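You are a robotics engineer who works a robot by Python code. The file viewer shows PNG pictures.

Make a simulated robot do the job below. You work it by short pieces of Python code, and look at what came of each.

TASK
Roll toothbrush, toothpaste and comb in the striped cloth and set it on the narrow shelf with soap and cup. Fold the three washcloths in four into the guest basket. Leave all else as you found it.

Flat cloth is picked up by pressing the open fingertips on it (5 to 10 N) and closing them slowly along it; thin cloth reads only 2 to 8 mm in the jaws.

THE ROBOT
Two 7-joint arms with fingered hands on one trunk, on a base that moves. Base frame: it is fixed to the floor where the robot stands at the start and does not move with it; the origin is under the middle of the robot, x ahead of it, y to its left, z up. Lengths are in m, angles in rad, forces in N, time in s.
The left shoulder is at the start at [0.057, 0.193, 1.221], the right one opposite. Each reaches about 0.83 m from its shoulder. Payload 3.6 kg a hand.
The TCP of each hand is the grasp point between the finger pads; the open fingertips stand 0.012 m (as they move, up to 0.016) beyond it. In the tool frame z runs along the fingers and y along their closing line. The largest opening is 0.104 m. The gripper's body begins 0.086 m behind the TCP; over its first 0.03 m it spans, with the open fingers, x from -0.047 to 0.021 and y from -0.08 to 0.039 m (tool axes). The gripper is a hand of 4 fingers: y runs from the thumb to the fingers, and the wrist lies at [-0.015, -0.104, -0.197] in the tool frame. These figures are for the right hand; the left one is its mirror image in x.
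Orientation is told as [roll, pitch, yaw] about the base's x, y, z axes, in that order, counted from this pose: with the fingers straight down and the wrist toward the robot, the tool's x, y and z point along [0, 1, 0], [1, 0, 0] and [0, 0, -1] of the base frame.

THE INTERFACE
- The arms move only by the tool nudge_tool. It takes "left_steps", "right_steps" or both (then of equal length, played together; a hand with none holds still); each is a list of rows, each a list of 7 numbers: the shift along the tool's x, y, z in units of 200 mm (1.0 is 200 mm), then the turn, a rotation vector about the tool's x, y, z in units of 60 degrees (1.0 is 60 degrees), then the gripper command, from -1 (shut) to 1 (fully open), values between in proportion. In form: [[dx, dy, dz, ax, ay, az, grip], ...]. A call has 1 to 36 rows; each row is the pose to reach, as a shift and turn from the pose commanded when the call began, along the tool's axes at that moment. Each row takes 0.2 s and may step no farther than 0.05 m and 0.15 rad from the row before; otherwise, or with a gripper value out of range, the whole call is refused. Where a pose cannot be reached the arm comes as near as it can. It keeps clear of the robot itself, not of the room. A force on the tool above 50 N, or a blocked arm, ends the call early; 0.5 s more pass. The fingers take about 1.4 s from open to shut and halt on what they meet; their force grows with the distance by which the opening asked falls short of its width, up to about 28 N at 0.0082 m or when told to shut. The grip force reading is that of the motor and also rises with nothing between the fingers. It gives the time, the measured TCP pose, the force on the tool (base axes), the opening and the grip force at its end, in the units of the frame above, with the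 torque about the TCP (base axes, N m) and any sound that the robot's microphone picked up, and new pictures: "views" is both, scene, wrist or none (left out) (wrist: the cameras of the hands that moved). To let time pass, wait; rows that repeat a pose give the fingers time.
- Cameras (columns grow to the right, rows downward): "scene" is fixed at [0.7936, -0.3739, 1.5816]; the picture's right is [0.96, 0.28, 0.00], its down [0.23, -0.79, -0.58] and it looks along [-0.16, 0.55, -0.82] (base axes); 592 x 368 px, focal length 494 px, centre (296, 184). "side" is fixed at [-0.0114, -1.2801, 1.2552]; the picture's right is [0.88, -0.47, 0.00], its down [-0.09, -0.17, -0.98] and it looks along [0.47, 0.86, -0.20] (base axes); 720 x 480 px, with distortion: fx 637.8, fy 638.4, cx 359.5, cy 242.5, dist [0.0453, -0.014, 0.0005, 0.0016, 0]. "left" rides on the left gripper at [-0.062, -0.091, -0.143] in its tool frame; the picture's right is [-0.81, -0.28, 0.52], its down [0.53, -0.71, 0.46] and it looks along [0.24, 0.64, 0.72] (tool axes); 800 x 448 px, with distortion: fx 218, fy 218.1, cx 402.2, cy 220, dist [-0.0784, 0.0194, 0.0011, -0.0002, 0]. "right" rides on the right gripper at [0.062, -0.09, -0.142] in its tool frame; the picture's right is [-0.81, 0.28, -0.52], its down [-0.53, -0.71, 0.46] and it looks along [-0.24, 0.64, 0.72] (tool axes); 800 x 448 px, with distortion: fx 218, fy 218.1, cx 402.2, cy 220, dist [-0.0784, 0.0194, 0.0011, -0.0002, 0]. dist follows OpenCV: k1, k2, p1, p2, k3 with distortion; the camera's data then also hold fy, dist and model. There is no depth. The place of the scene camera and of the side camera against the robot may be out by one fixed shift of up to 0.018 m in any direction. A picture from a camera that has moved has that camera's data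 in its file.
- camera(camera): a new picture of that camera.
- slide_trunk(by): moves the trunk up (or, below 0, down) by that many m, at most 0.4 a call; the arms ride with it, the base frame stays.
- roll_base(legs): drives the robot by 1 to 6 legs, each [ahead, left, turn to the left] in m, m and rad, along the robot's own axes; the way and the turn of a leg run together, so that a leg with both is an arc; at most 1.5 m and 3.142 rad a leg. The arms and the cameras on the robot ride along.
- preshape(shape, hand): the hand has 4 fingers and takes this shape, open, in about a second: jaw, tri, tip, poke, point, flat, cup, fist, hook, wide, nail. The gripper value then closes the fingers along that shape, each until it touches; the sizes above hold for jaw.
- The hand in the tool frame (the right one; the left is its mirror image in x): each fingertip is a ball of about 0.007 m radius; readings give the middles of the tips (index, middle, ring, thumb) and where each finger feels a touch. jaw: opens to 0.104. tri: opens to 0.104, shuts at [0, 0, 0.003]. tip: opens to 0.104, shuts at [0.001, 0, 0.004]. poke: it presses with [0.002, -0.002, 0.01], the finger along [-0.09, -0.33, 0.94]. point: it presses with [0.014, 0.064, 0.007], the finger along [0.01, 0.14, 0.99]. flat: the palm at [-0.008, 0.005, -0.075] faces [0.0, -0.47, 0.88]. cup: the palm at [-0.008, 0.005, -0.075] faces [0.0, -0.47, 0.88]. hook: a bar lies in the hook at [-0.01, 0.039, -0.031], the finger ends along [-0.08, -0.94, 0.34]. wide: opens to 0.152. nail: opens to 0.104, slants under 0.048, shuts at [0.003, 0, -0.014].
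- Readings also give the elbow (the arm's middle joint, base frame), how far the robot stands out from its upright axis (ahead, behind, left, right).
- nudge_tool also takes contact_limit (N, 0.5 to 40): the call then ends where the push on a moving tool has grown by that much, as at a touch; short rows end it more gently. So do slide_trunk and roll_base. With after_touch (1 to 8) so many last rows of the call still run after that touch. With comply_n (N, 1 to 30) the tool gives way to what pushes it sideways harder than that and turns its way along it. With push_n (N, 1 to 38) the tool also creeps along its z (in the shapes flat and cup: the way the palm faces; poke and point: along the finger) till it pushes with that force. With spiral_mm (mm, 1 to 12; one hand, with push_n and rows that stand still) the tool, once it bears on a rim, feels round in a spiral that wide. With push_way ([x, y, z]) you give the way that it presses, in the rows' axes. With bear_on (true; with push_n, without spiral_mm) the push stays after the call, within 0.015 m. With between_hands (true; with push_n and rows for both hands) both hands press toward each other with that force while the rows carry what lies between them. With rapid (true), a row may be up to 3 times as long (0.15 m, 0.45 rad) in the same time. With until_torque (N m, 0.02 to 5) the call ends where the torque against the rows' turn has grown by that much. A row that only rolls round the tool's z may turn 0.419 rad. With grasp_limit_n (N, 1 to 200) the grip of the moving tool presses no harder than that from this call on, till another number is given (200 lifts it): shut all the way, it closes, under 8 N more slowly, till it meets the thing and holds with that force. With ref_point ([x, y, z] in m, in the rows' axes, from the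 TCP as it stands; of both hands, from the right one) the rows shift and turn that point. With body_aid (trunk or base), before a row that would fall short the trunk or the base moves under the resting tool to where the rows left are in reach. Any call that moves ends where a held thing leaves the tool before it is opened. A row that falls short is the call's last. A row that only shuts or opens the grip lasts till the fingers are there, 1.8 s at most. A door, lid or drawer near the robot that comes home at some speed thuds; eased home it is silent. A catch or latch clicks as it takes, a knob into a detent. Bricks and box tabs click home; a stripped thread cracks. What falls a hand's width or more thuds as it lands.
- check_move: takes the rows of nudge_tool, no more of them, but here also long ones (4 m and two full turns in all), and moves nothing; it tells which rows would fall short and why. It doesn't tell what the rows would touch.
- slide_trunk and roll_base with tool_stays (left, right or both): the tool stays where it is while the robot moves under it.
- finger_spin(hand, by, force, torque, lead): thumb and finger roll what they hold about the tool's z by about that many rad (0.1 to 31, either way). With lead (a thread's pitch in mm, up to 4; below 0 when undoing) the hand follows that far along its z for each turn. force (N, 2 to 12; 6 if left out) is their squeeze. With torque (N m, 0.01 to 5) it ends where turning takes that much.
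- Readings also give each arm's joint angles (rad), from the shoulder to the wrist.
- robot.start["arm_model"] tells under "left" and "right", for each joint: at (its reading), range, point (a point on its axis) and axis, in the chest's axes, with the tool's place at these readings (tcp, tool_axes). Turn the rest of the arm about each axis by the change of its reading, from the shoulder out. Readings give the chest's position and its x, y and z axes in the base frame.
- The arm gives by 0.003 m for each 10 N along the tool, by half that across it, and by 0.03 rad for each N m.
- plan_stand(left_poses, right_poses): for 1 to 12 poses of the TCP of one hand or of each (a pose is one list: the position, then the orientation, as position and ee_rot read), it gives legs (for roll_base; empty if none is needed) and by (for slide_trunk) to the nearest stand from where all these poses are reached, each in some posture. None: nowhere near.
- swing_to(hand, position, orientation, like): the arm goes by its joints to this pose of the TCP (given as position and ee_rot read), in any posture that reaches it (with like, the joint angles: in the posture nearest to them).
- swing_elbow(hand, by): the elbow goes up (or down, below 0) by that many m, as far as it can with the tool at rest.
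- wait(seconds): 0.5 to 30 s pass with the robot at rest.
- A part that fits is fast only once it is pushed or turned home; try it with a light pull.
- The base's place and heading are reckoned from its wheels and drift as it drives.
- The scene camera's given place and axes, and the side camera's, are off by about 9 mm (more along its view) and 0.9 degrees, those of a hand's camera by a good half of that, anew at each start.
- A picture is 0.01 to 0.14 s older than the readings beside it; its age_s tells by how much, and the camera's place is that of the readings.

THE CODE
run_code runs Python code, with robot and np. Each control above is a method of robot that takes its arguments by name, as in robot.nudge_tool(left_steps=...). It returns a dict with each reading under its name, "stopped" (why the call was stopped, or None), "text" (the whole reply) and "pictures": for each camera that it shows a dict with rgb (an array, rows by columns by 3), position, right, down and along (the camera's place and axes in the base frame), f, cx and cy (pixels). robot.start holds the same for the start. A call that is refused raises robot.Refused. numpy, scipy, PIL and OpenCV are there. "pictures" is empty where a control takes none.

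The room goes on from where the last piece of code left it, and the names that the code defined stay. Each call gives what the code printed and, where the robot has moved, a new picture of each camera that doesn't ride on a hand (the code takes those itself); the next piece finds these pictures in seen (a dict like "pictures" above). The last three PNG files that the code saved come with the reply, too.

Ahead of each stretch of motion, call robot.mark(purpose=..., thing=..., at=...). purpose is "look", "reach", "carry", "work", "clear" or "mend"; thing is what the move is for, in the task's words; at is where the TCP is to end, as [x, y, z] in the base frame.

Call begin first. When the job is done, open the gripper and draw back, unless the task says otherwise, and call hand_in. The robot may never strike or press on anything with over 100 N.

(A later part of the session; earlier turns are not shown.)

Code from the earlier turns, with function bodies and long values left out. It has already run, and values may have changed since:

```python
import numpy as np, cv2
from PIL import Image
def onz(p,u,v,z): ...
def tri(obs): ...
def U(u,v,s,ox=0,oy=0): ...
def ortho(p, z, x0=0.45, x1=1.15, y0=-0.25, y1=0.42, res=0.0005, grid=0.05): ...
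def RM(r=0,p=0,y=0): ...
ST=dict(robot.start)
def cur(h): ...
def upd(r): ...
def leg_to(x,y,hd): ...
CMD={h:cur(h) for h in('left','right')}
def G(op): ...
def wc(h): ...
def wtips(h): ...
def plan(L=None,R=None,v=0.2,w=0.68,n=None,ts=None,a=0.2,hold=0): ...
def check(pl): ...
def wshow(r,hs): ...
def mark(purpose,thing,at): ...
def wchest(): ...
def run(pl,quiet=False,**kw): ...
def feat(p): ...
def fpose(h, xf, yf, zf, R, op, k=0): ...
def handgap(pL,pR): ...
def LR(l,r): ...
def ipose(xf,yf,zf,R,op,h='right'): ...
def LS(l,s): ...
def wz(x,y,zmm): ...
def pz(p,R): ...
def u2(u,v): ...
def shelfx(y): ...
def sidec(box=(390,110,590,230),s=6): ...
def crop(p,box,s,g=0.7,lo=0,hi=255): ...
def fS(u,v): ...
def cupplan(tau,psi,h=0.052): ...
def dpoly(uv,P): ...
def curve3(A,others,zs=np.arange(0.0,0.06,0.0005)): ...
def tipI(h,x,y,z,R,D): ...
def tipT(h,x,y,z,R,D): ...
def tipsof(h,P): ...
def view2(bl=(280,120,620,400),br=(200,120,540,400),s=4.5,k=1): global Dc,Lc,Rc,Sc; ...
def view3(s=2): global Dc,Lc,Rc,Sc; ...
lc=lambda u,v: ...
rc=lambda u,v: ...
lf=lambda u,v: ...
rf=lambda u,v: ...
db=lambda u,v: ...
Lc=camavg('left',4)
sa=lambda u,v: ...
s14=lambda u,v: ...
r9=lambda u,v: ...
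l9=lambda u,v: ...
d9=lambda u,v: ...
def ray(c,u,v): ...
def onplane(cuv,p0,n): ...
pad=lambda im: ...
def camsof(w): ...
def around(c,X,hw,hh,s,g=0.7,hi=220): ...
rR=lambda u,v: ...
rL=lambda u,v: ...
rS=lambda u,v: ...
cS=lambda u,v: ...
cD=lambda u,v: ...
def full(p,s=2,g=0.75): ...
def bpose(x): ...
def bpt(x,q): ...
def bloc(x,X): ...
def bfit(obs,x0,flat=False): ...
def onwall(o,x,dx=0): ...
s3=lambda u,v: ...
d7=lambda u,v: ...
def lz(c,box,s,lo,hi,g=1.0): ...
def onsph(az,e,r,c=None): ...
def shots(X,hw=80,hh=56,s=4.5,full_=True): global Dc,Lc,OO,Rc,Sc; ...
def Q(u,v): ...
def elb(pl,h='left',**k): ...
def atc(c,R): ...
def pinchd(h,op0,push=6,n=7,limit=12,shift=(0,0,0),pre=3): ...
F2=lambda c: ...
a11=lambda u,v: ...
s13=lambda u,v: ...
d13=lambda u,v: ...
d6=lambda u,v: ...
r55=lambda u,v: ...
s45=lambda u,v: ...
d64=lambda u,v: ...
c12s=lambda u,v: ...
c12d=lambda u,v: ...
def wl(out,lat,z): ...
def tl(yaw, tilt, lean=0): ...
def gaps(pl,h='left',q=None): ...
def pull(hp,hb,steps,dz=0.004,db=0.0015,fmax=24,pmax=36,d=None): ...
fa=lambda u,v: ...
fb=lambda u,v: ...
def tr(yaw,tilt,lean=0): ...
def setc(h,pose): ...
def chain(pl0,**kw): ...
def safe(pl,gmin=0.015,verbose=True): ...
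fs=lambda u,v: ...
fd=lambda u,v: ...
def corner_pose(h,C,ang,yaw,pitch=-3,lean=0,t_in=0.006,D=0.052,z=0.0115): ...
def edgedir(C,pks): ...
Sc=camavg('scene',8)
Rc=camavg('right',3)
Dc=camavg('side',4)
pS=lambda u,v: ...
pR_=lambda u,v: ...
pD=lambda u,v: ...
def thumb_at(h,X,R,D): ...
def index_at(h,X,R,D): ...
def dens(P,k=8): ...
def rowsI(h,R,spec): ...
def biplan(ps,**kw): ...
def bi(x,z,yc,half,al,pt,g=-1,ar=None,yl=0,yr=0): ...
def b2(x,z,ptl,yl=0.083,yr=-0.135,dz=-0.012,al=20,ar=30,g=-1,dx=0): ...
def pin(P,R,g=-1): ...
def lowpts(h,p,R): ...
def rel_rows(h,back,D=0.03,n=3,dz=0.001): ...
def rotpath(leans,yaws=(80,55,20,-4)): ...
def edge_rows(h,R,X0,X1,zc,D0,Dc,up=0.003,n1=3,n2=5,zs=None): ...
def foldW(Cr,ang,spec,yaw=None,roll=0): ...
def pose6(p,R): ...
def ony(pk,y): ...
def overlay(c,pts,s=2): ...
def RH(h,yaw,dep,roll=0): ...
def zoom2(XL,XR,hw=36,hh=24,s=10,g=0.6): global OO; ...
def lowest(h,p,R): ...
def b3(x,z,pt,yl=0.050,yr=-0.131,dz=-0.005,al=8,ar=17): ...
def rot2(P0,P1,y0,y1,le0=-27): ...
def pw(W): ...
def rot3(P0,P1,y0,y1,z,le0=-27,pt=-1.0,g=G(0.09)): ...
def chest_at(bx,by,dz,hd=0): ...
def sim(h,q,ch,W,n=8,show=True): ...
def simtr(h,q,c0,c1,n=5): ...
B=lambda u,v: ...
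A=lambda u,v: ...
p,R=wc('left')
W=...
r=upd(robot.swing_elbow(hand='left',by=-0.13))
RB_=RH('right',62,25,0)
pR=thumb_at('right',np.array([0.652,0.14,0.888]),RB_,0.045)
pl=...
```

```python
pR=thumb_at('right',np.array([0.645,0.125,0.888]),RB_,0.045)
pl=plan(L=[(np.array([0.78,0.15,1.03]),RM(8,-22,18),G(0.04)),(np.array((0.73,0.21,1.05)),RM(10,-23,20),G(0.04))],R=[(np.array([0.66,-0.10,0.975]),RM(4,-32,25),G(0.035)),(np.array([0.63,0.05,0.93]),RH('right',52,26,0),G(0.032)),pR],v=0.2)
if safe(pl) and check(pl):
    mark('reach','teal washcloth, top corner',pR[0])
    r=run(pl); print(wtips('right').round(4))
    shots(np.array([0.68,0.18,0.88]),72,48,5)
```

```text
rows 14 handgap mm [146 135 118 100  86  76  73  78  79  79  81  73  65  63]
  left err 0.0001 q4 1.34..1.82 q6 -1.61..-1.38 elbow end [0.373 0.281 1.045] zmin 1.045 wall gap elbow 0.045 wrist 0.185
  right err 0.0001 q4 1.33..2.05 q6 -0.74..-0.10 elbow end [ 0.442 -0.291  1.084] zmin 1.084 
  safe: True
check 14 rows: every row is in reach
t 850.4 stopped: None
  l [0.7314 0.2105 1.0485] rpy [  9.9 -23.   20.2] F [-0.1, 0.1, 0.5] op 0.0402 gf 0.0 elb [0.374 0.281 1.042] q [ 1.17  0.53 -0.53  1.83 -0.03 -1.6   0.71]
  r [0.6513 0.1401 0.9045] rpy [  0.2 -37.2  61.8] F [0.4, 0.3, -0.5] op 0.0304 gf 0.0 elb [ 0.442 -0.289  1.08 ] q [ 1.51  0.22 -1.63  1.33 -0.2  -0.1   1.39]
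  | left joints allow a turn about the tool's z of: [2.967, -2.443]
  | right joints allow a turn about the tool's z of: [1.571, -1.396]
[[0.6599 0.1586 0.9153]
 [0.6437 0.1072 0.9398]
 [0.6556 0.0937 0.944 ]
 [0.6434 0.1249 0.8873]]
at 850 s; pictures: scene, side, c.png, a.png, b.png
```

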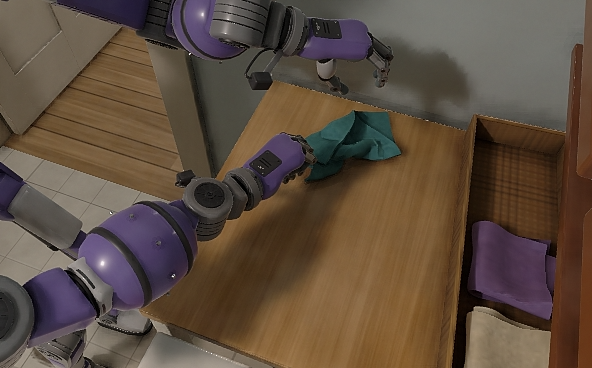

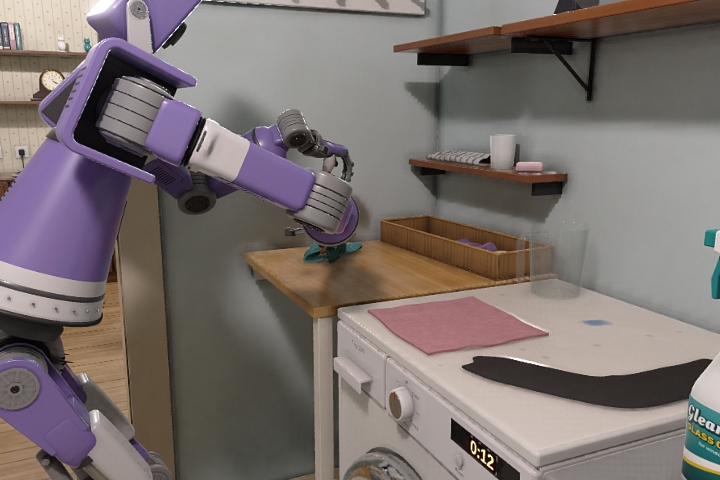

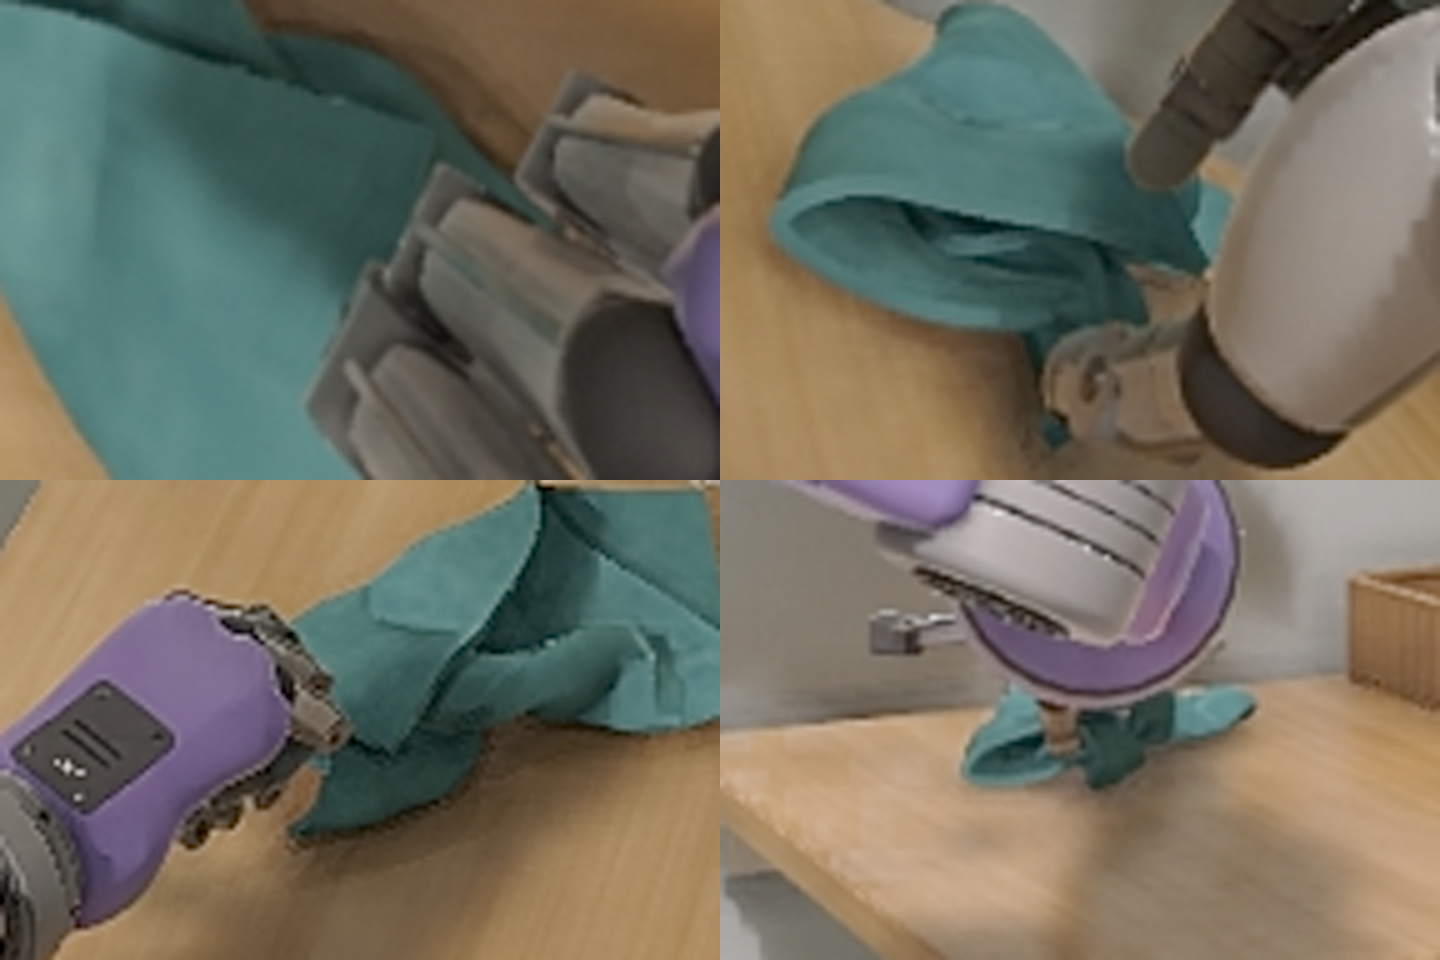

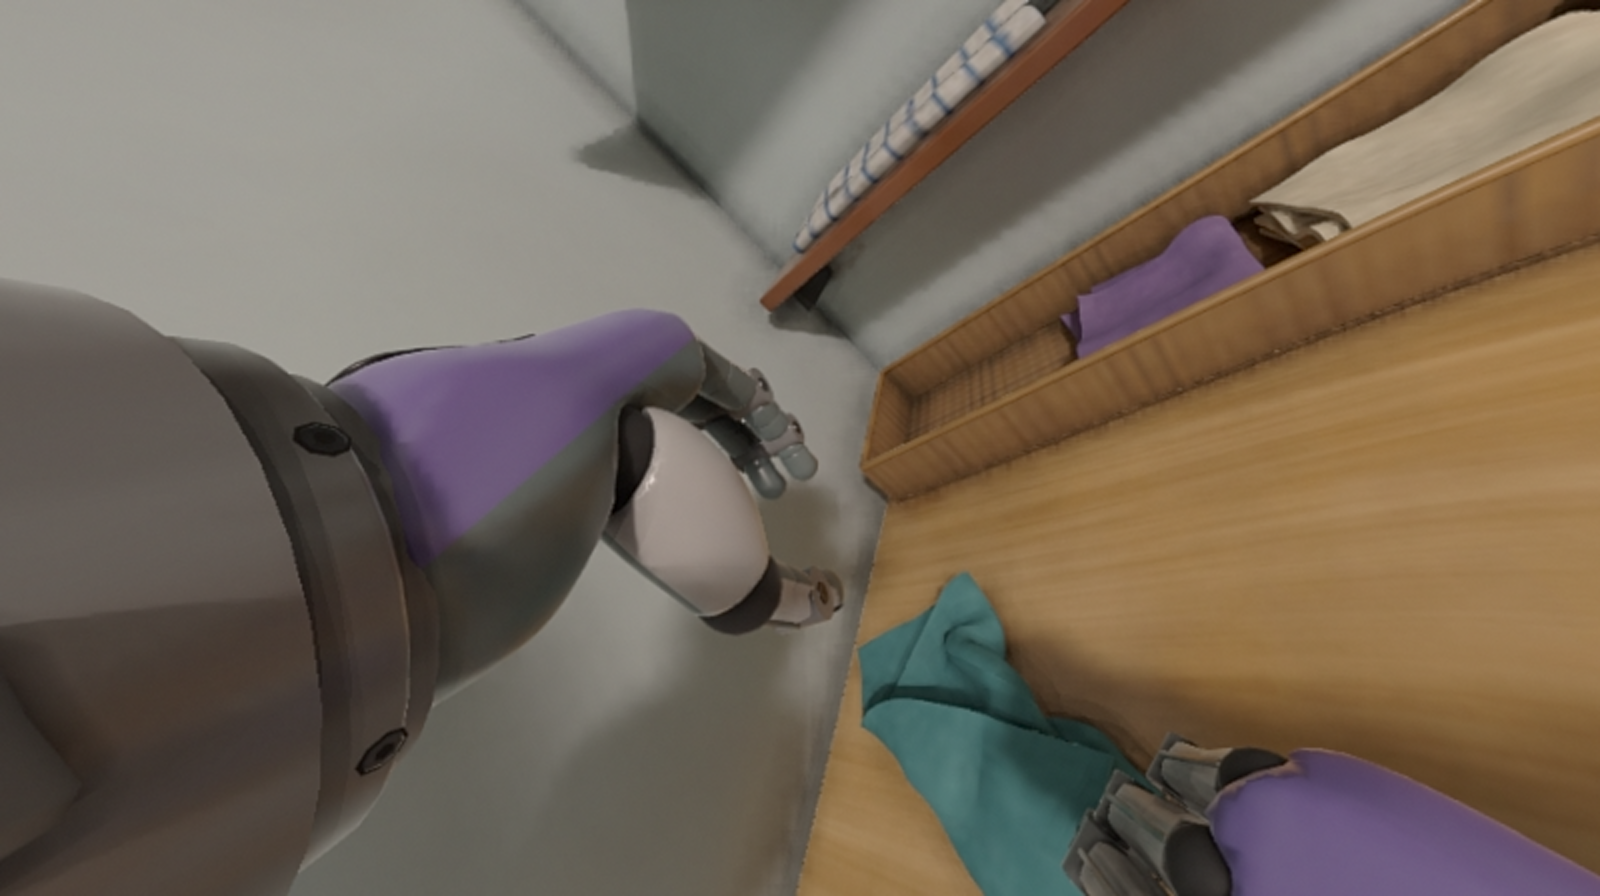

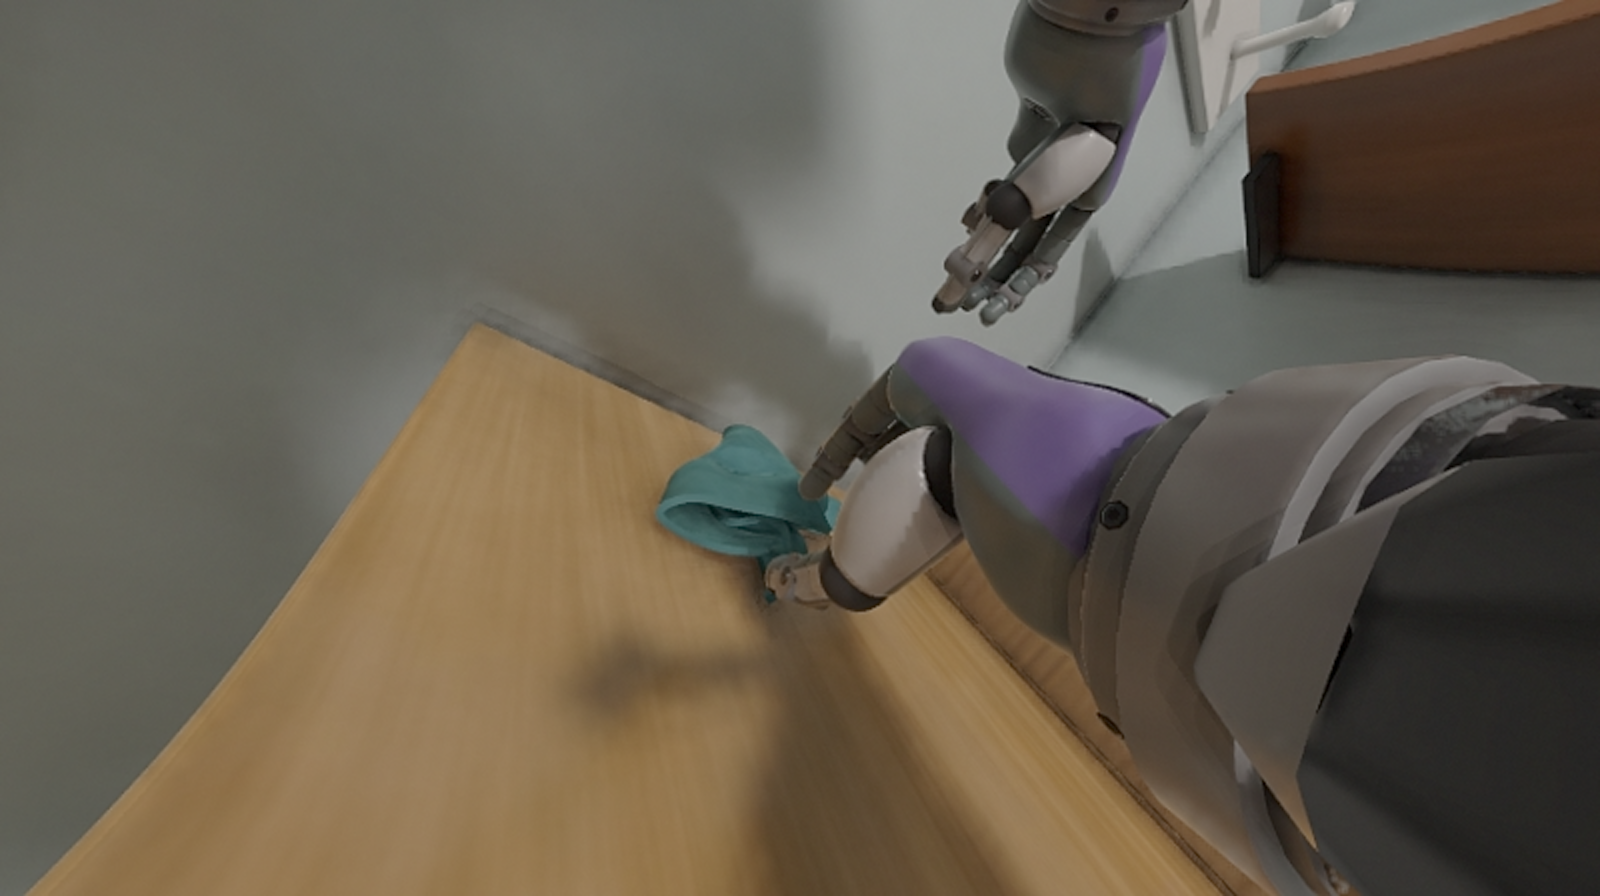

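```python
Bc,e=tri([Q(435,130),Q(1205,275),Q(393,752)]); print('B',Bc.round(4),e)
# hem lies in the vertical plane through B and the loop's end
Lp=onz(*Q(775,222),0.865); print('loop end',Lp.round(3))
nrm=np.cross(Lp-Bc,[0,0,1.]); nrm/=np.linalg.norm(nrm)
def onpl(pk,P,n):
    o,d=ray(*pk); return o+d*((P-o)@n)/(d@n)
for uv in [(1150,262),(1100,243),(1040,230),(980,217),(900,198),(830,197)]: print('top hem',uv,onpl(Q(*uv),Bc,nrm).round(3))
for uv in [(1020,325),(940,318),(860,285)]: print('bottom hem',uv,onz(*Q(*uv),0.853).round(3))
print('A',tri([Q(1055,440),Q(290,838),Q(1093,788)]))
Image.fromarray(lz(Rc,(320,205,430,310),10,10,140,0.7)).save('a.png')
Image.fromarray(lz(Sc,(280,100,410,195),9,10,170,0.8)).save('b.png')
```

```text
B [0.6951 0.1614 0.8922] [0.7, 0.8, 1.1]
loop end [0.612 0.182 0.865]
top hem (1150, 262) [0.682 0.165 0.889]
top hem (1100, 243) [0.67  0.168 0.888]
top hem (1040, 230) [0.657 0.171 0.885]
top hem (980, 217) [0.645 0.174 0.883]
top hem (900, 198) [0.629 0.178 0.88 ]
top hem (830, 197) [0.618 0.181 0.874]
bottom hem (1020, 325) [0.683 0.184 0.853]
bottom hem (940, 318) [0.658 0.181 0.853]
bottom hem (860, 285) [0.64  0.186 0.853]
A (array([0.66456479, 0.14074174, 0.8577122 ]), [1.7, 0.9, 1.6])
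at 850 s; pictures: a.png, b.png
```

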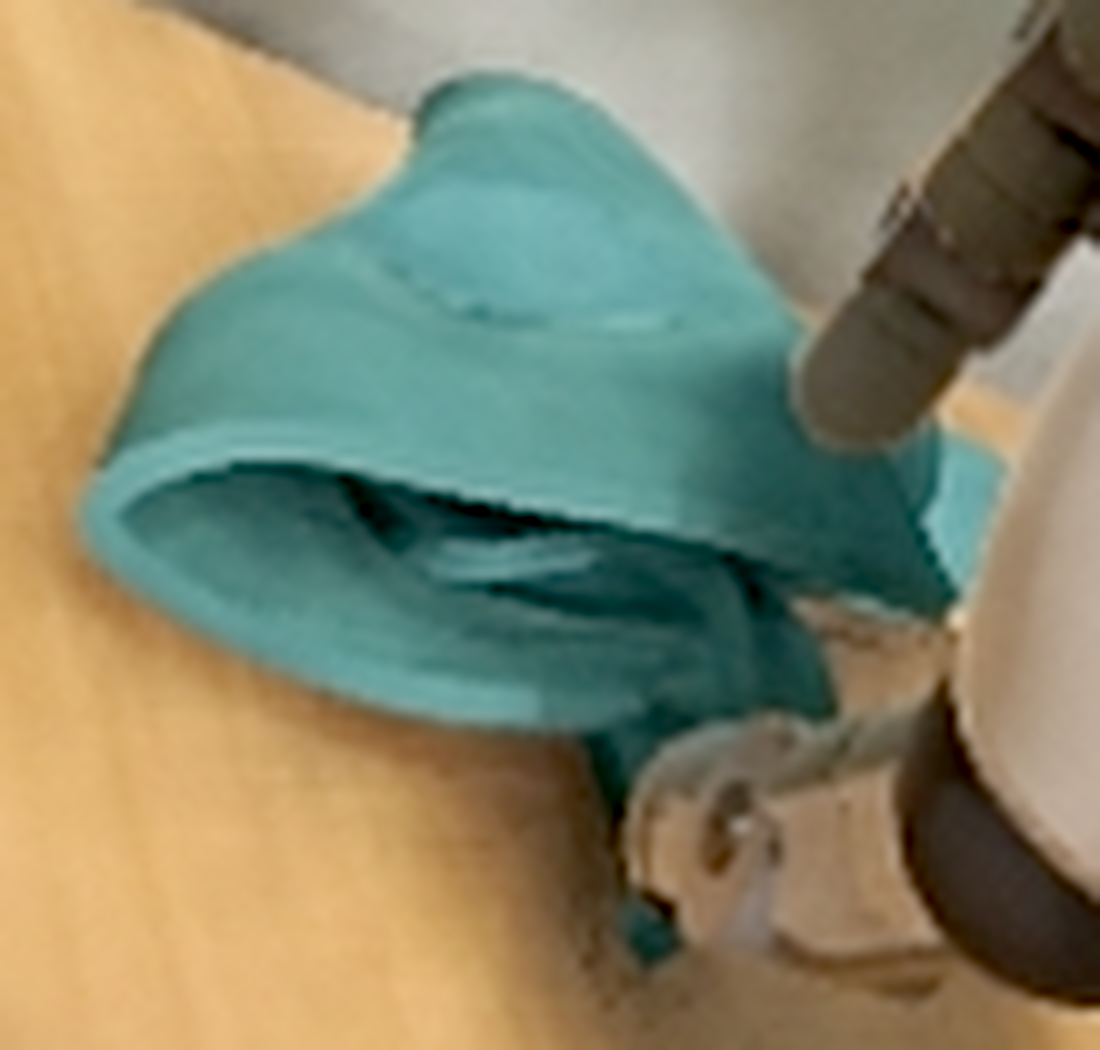

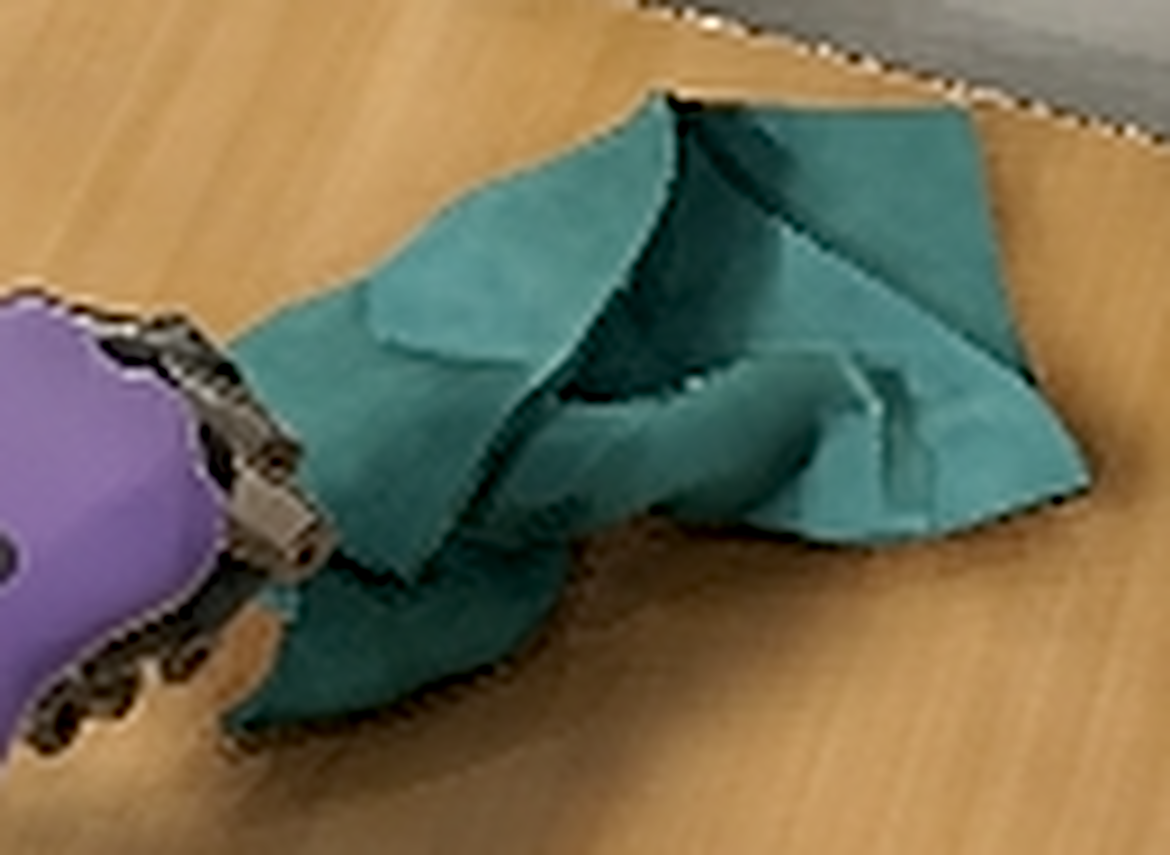

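```python
A=lambda u,v:(Rc,)+U(u,v,10,320,205)
for uv in [(730,640),(700,580),(600,555),(450,560),(370,510)]: print(uv,onz(*A(*uv),0.880).round(3),onz(*A(*uv),0.870).round(3))
RB2=RH('right',66,24,0)
W=[thumb_at('right',np.array([0.650,0.146,0.876]),RH('right',64,24,0),0.047),thumb_at('right',np.array([0.658,0.168,0.869]),RB2,0.05),thumb_at('right',np.array([0.665,0.185,0.869]),RB2,0.05)]
pl=plan(R=W,v=0.06)
if safe(pl):
    r=run(pl); print(wtips('right').round(4))
    shots(np.array([0.67,0.18,0.88]),54,36,6.6,full_=False)
```

```text
(730, 640) [0.673 0.165 0.88 ] [0.692 0.181 0.87 ]
(700, 580) [0.675 0.175 0.88 ] [0.694 0.193 0.87 ]
(600, 555) [0.66  0.174 0.88 ] [0.677 0.192 0.87 ]
(450, 560) [0.637 0.166 0.88 ] [0.651 0.183 0.87 ]
(370, 510) [0.63  0.171 0.88 ] [0.643 0.188 0.87 ]
rows 8 handgap mm [62 62 62 62 62 55 49 47]
  right err 0.0001 q4 0.88..1.31 q6 -0.08..0.15 elbow end [ 0.433 -0.206  1.071] zmin 1.069 
  safe: True
t 852.4 stopped: None
  r [0.6719 0.2007 0.8868] rpy [ -0.1 -38.2  66.1] F [-0.2, 0.4, 0.4] op 0.0336 gf 0.0 elb [ 0.435 -0.207  1.07 ] q [ 1.46 -0.05 -1.56  0.88 -0.24  0.15  1.33]
  | right joints allow a turn about the tool's z of: [1.745, -0.524]
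[[0.6795 0.2205 0.8989]
 [0.6662 0.1668 0.9216]
 [0.6789 0.1541 0.9257]
 [0.6646 0.1833 0.8685]]
at 852 s; pictures: scene, side, c.png
```

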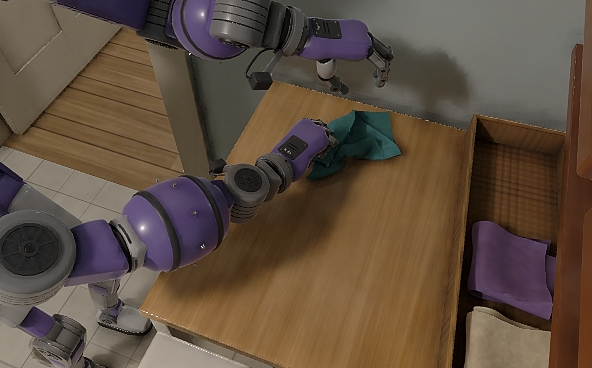

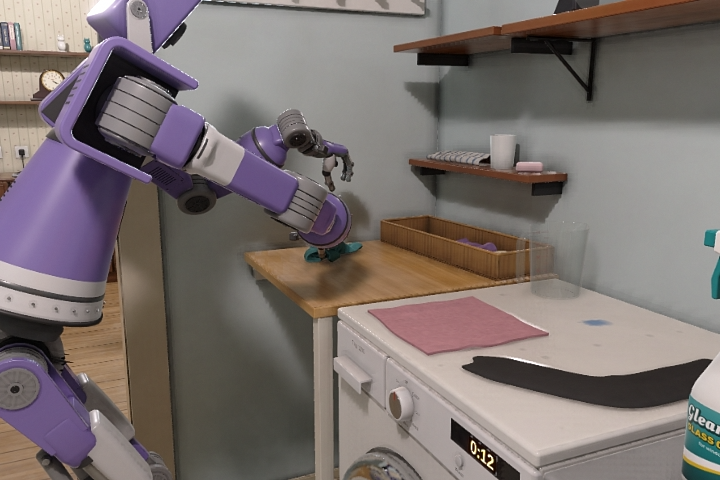

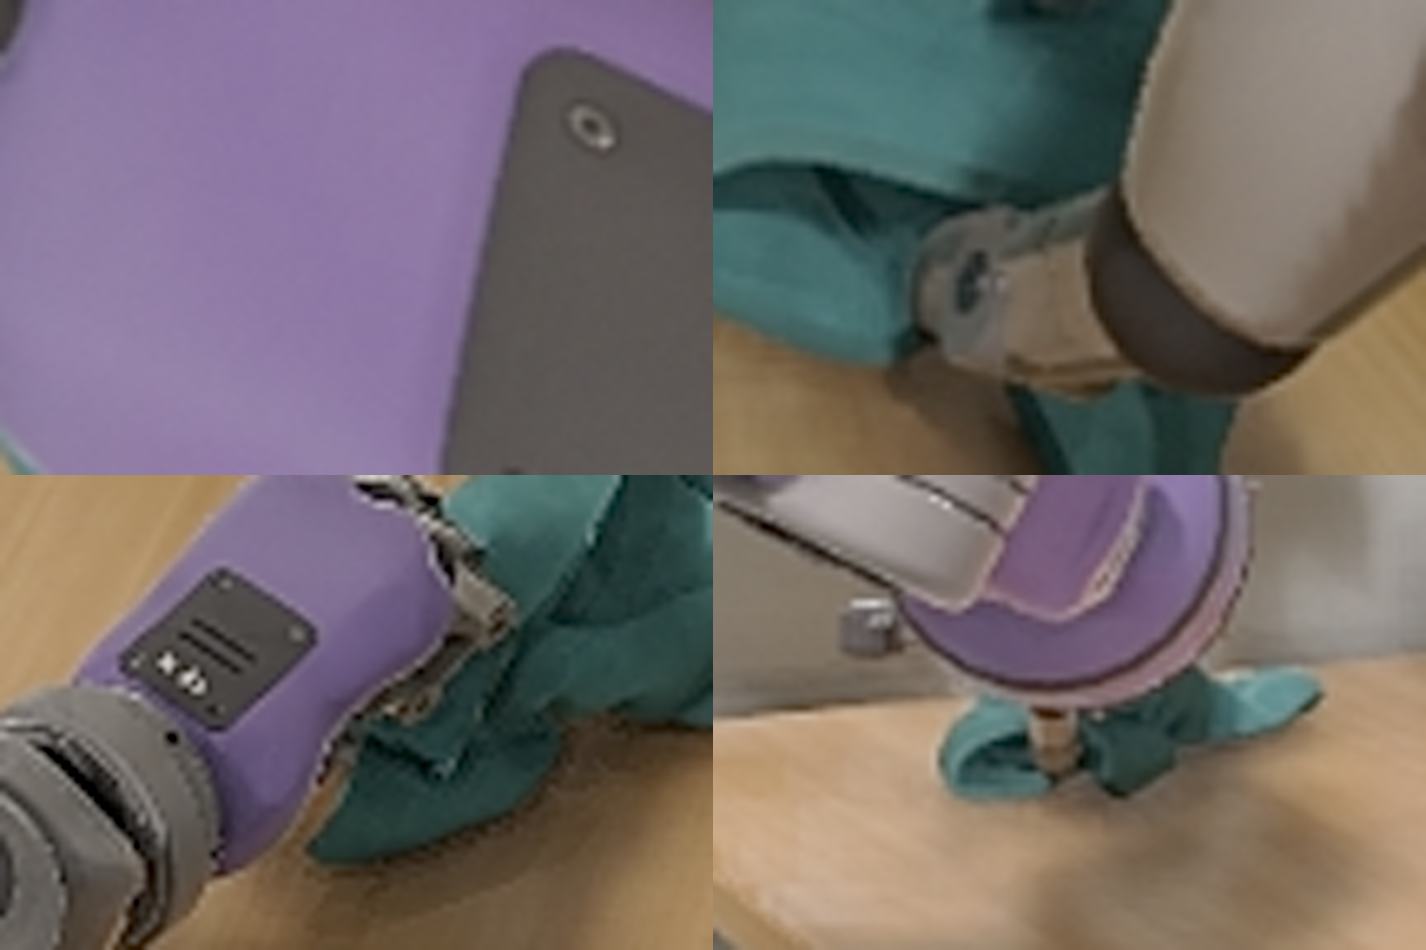

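```python
print('B',onz(*Q(447,772),0.892).round(3), 'prev',Bc.round(3))
for uv in [(1105,205),(1000,202),(940,192),(880,172),(800,160)]: print(uv,onz(*Q(*uv),0.888).round(3),onz(*Q(*uv),0.893).round(3))
Image.fromarray(lz(Rc,(320,215,440,330),9,10,140,0.7)).save('a.png')
Image.fromarray(np.hstack([lz(Sc,(280,100,380,195),8,10,170,0.8),lz(Dc,(295,225,365,272),16,10,170,0.8)[:752].repeat(1,0)[:, :][np.r_[0:752,[751]*8]]])).save('b.png')
```

```text
B [0.699 0.16  0.892] prev [0.695 0.161 0.892]
(1105, 205) [0.665 0.176 0.888] [0.655 0.167 0.893]
(1000, 202) [0.645 0.17  0.888] [0.636 0.161 0.893]
(940, 192) [0.636 0.168 0.888] [0.628 0.16  0.893]
(880, 172) [0.628 0.169 0.888] [0.621 0.16  0.893]
(800, 160) [0.618 0.167 0.888] [0.612 0.159 0.893]
at 852 s; pictures: a.png, b.png
```

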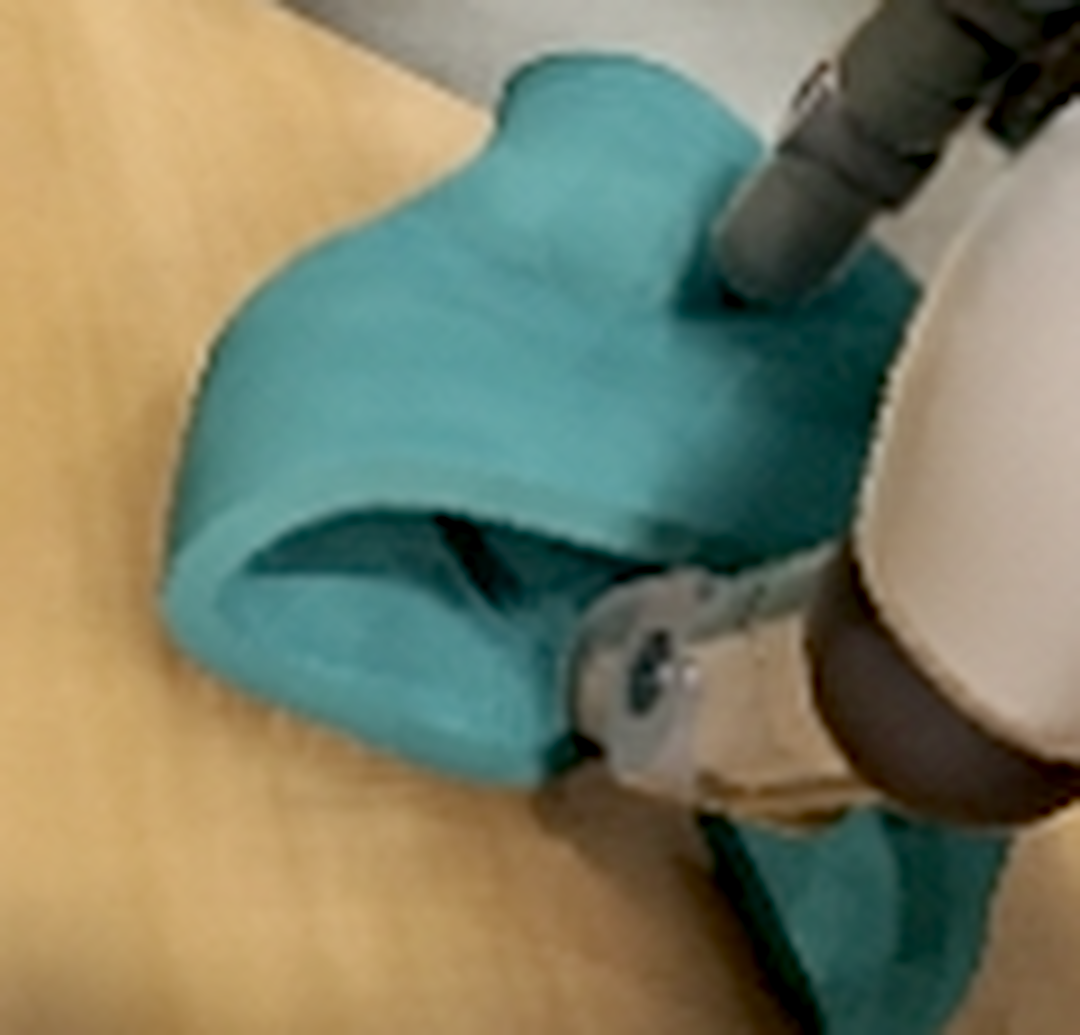

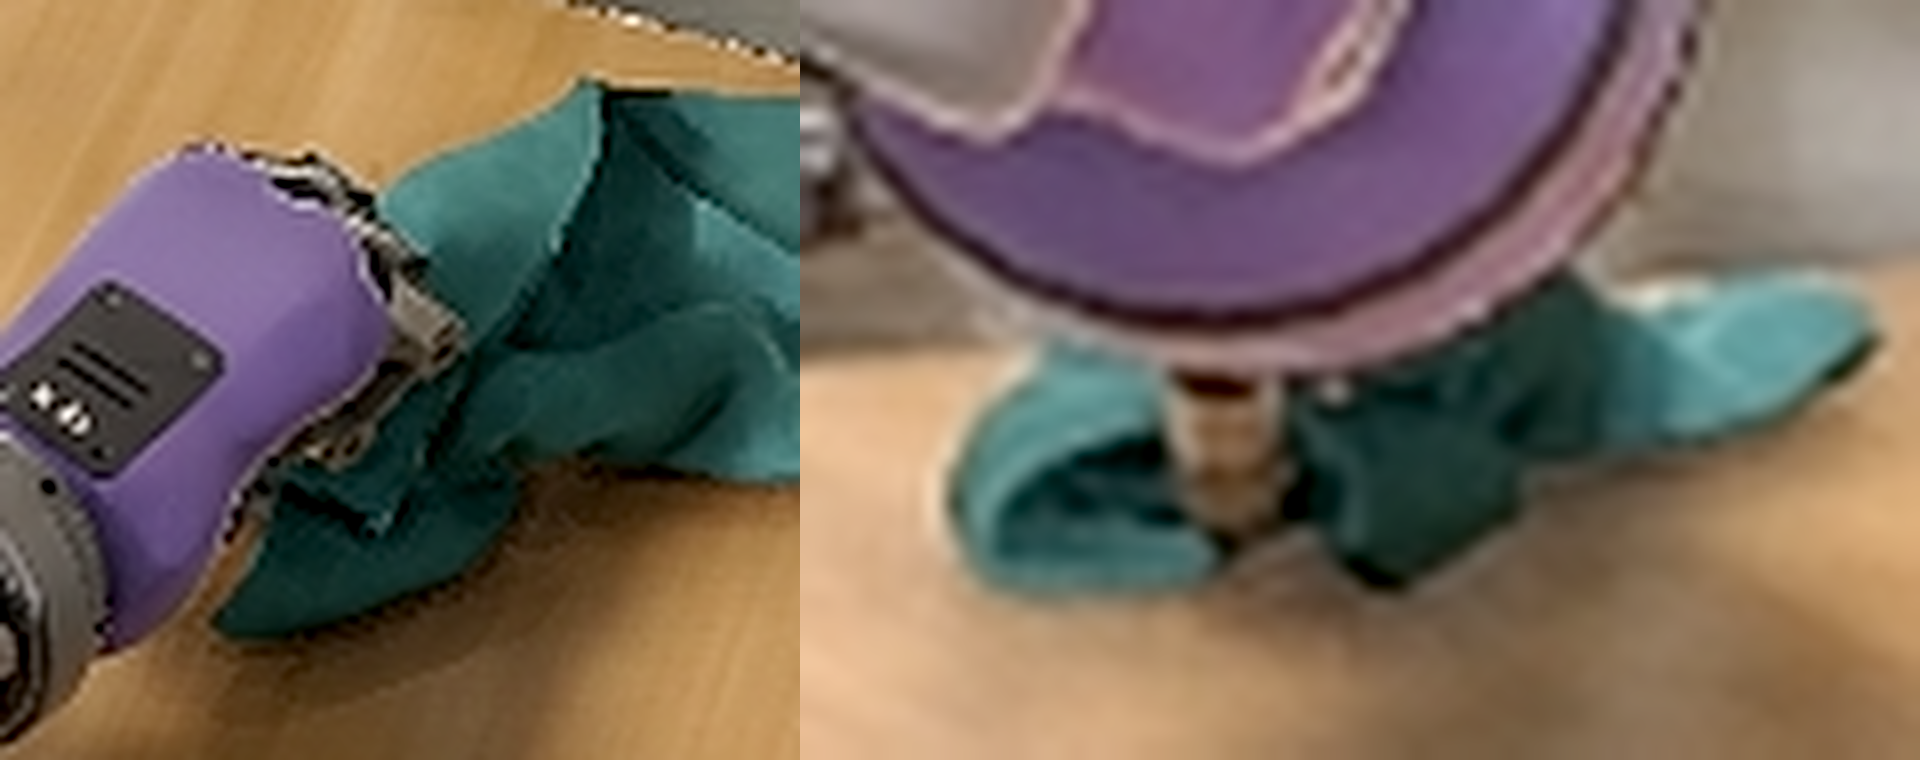

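```python
spec=[((0.664,0.182,0.874),20,0.05),((0.665,0.184,0.878),15,0.05),((0.667,0.189,0.880),11,0.047),((0.669,0.194,0.881),9,0.041),((0.670,0.195,0.883),9,0.033),((0.670,0.195,0.886),9,0.026),((0.670,0.195,0.888),9,0.02)]
rows=[thumb_at('right',np.array(X),RH('right',67,dep,0),D) for X,dep,D in spec]
rows+=[(rows[-1][0],rows[-1][1],-1)]*2
pl={'right':rows}
if safe(pl) and check(pl):
    r=run(pl,grasp_limit_n=12); print(wtips('right').round(4))
    shots(np.array([0.67,0.19,0.89]),54,36,6.6,full_=False)
```

```text
rows 9 handgap mm [52 49 47 48 49 49 49 49 49]
  right err 0.0000 q4 0.75..0.90 q6 0.21..0.44 elbow end [ 0.396 -0.196  1.021] zmin 1.021 
  safe: True
check 9 rows: every row is in reach
t 855.3 stopped: None
  r [0.6721 0.1975 0.8978] rpy [  0.3 -53.1  66.8] F [0.1, -0.9, 0.1] op 0.005 gf 12.5 elb [ 0.402 -0.202  1.026] q [ 1.25 -0.08 -1.22  0.78 -0.15  0.42  0.9 ]
  | left_mean force: [0.01, 0.05, -0.01]
  | right_mean force: [-0.02, -0.21, -0.26]
  | right joints allow a turn about the tool's z of: [0.873, -0.349]
[[0.6728 0.2033 0.9011]
 [0.6628 0.1522 0.9286]
 [0.6747 0.1386 0.9302]
 [0.6695 0.1947 0.8896]]
at 855 s; pictures: scene, side, c.png
```

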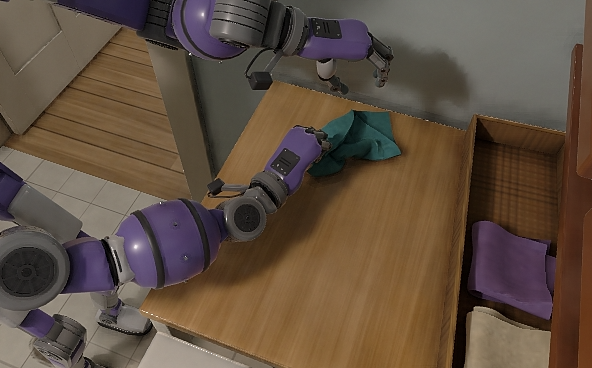

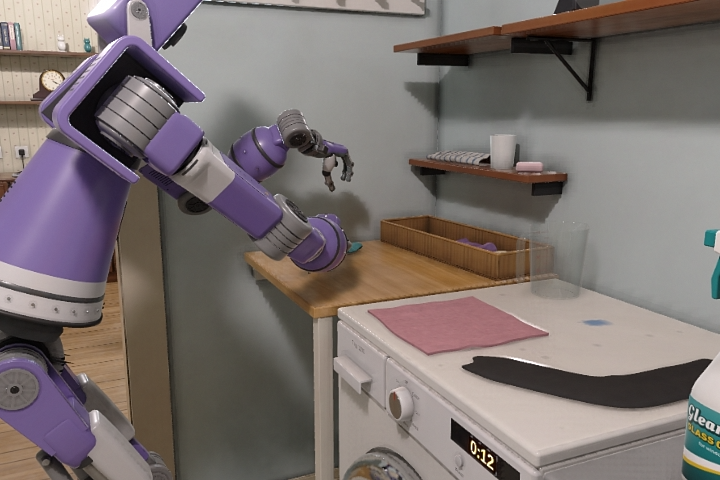

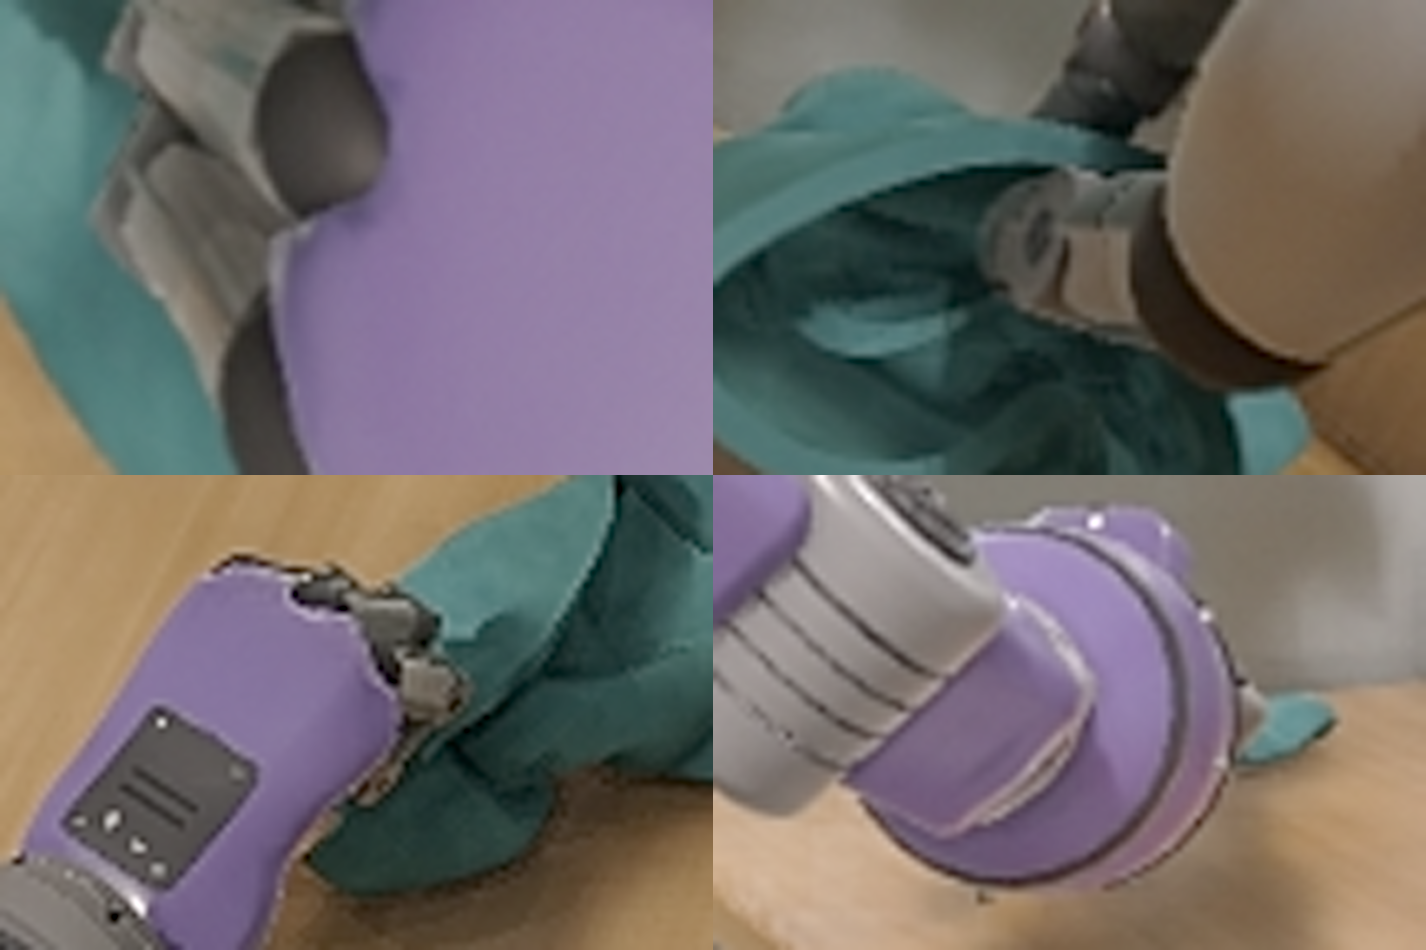

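```python
W=[(np.array([0.662,0.15,0.925]),RH('right',62,12,0),-1),(np.array([0.66,0.05,0.985]),RM(6,-48,42),-1),(np.array([0.68,-0.05,1.06]),RM(12,-45,20),-1)]
pl=plan(R=W,v=0.16)
if safe(pl) and check(pl):
    mark('carry','teal washcloth: draw it open by its corner',W[-1][0])
    r=run(pl)
    shots(np.array([0.68,0.07,0.93]),120,80,3)
```

```text
rows 13 handgap mm [ 48  45  43  49  59  60  58  52  56  69  87 100 104]
  right err 0.0001 q4 0.83..2.04 q6 -0.76..0.39 elbow end [ 0.367 -0.419  1.051] zmin 1.020 
  safe: True
check 13 rows: every row is in reach
t 858.4 stopped: None
  r [ 0.6807 -0.0511  1.0616] rpy [ 12.  -44.7  19.8] F [0.5, -0.3, 0.2] op 0.0051 gf 12.0 elb [ 0.36  -0.41   1.038] q [ 1.14  0.6  -0.91  2.04  0.07 -0.76  1.01]
  | right joints allow a turn about the tool's z of: [2.094, -5.585]
at 859 s; pictures: scene, side, c.png, a.png, b.png
```

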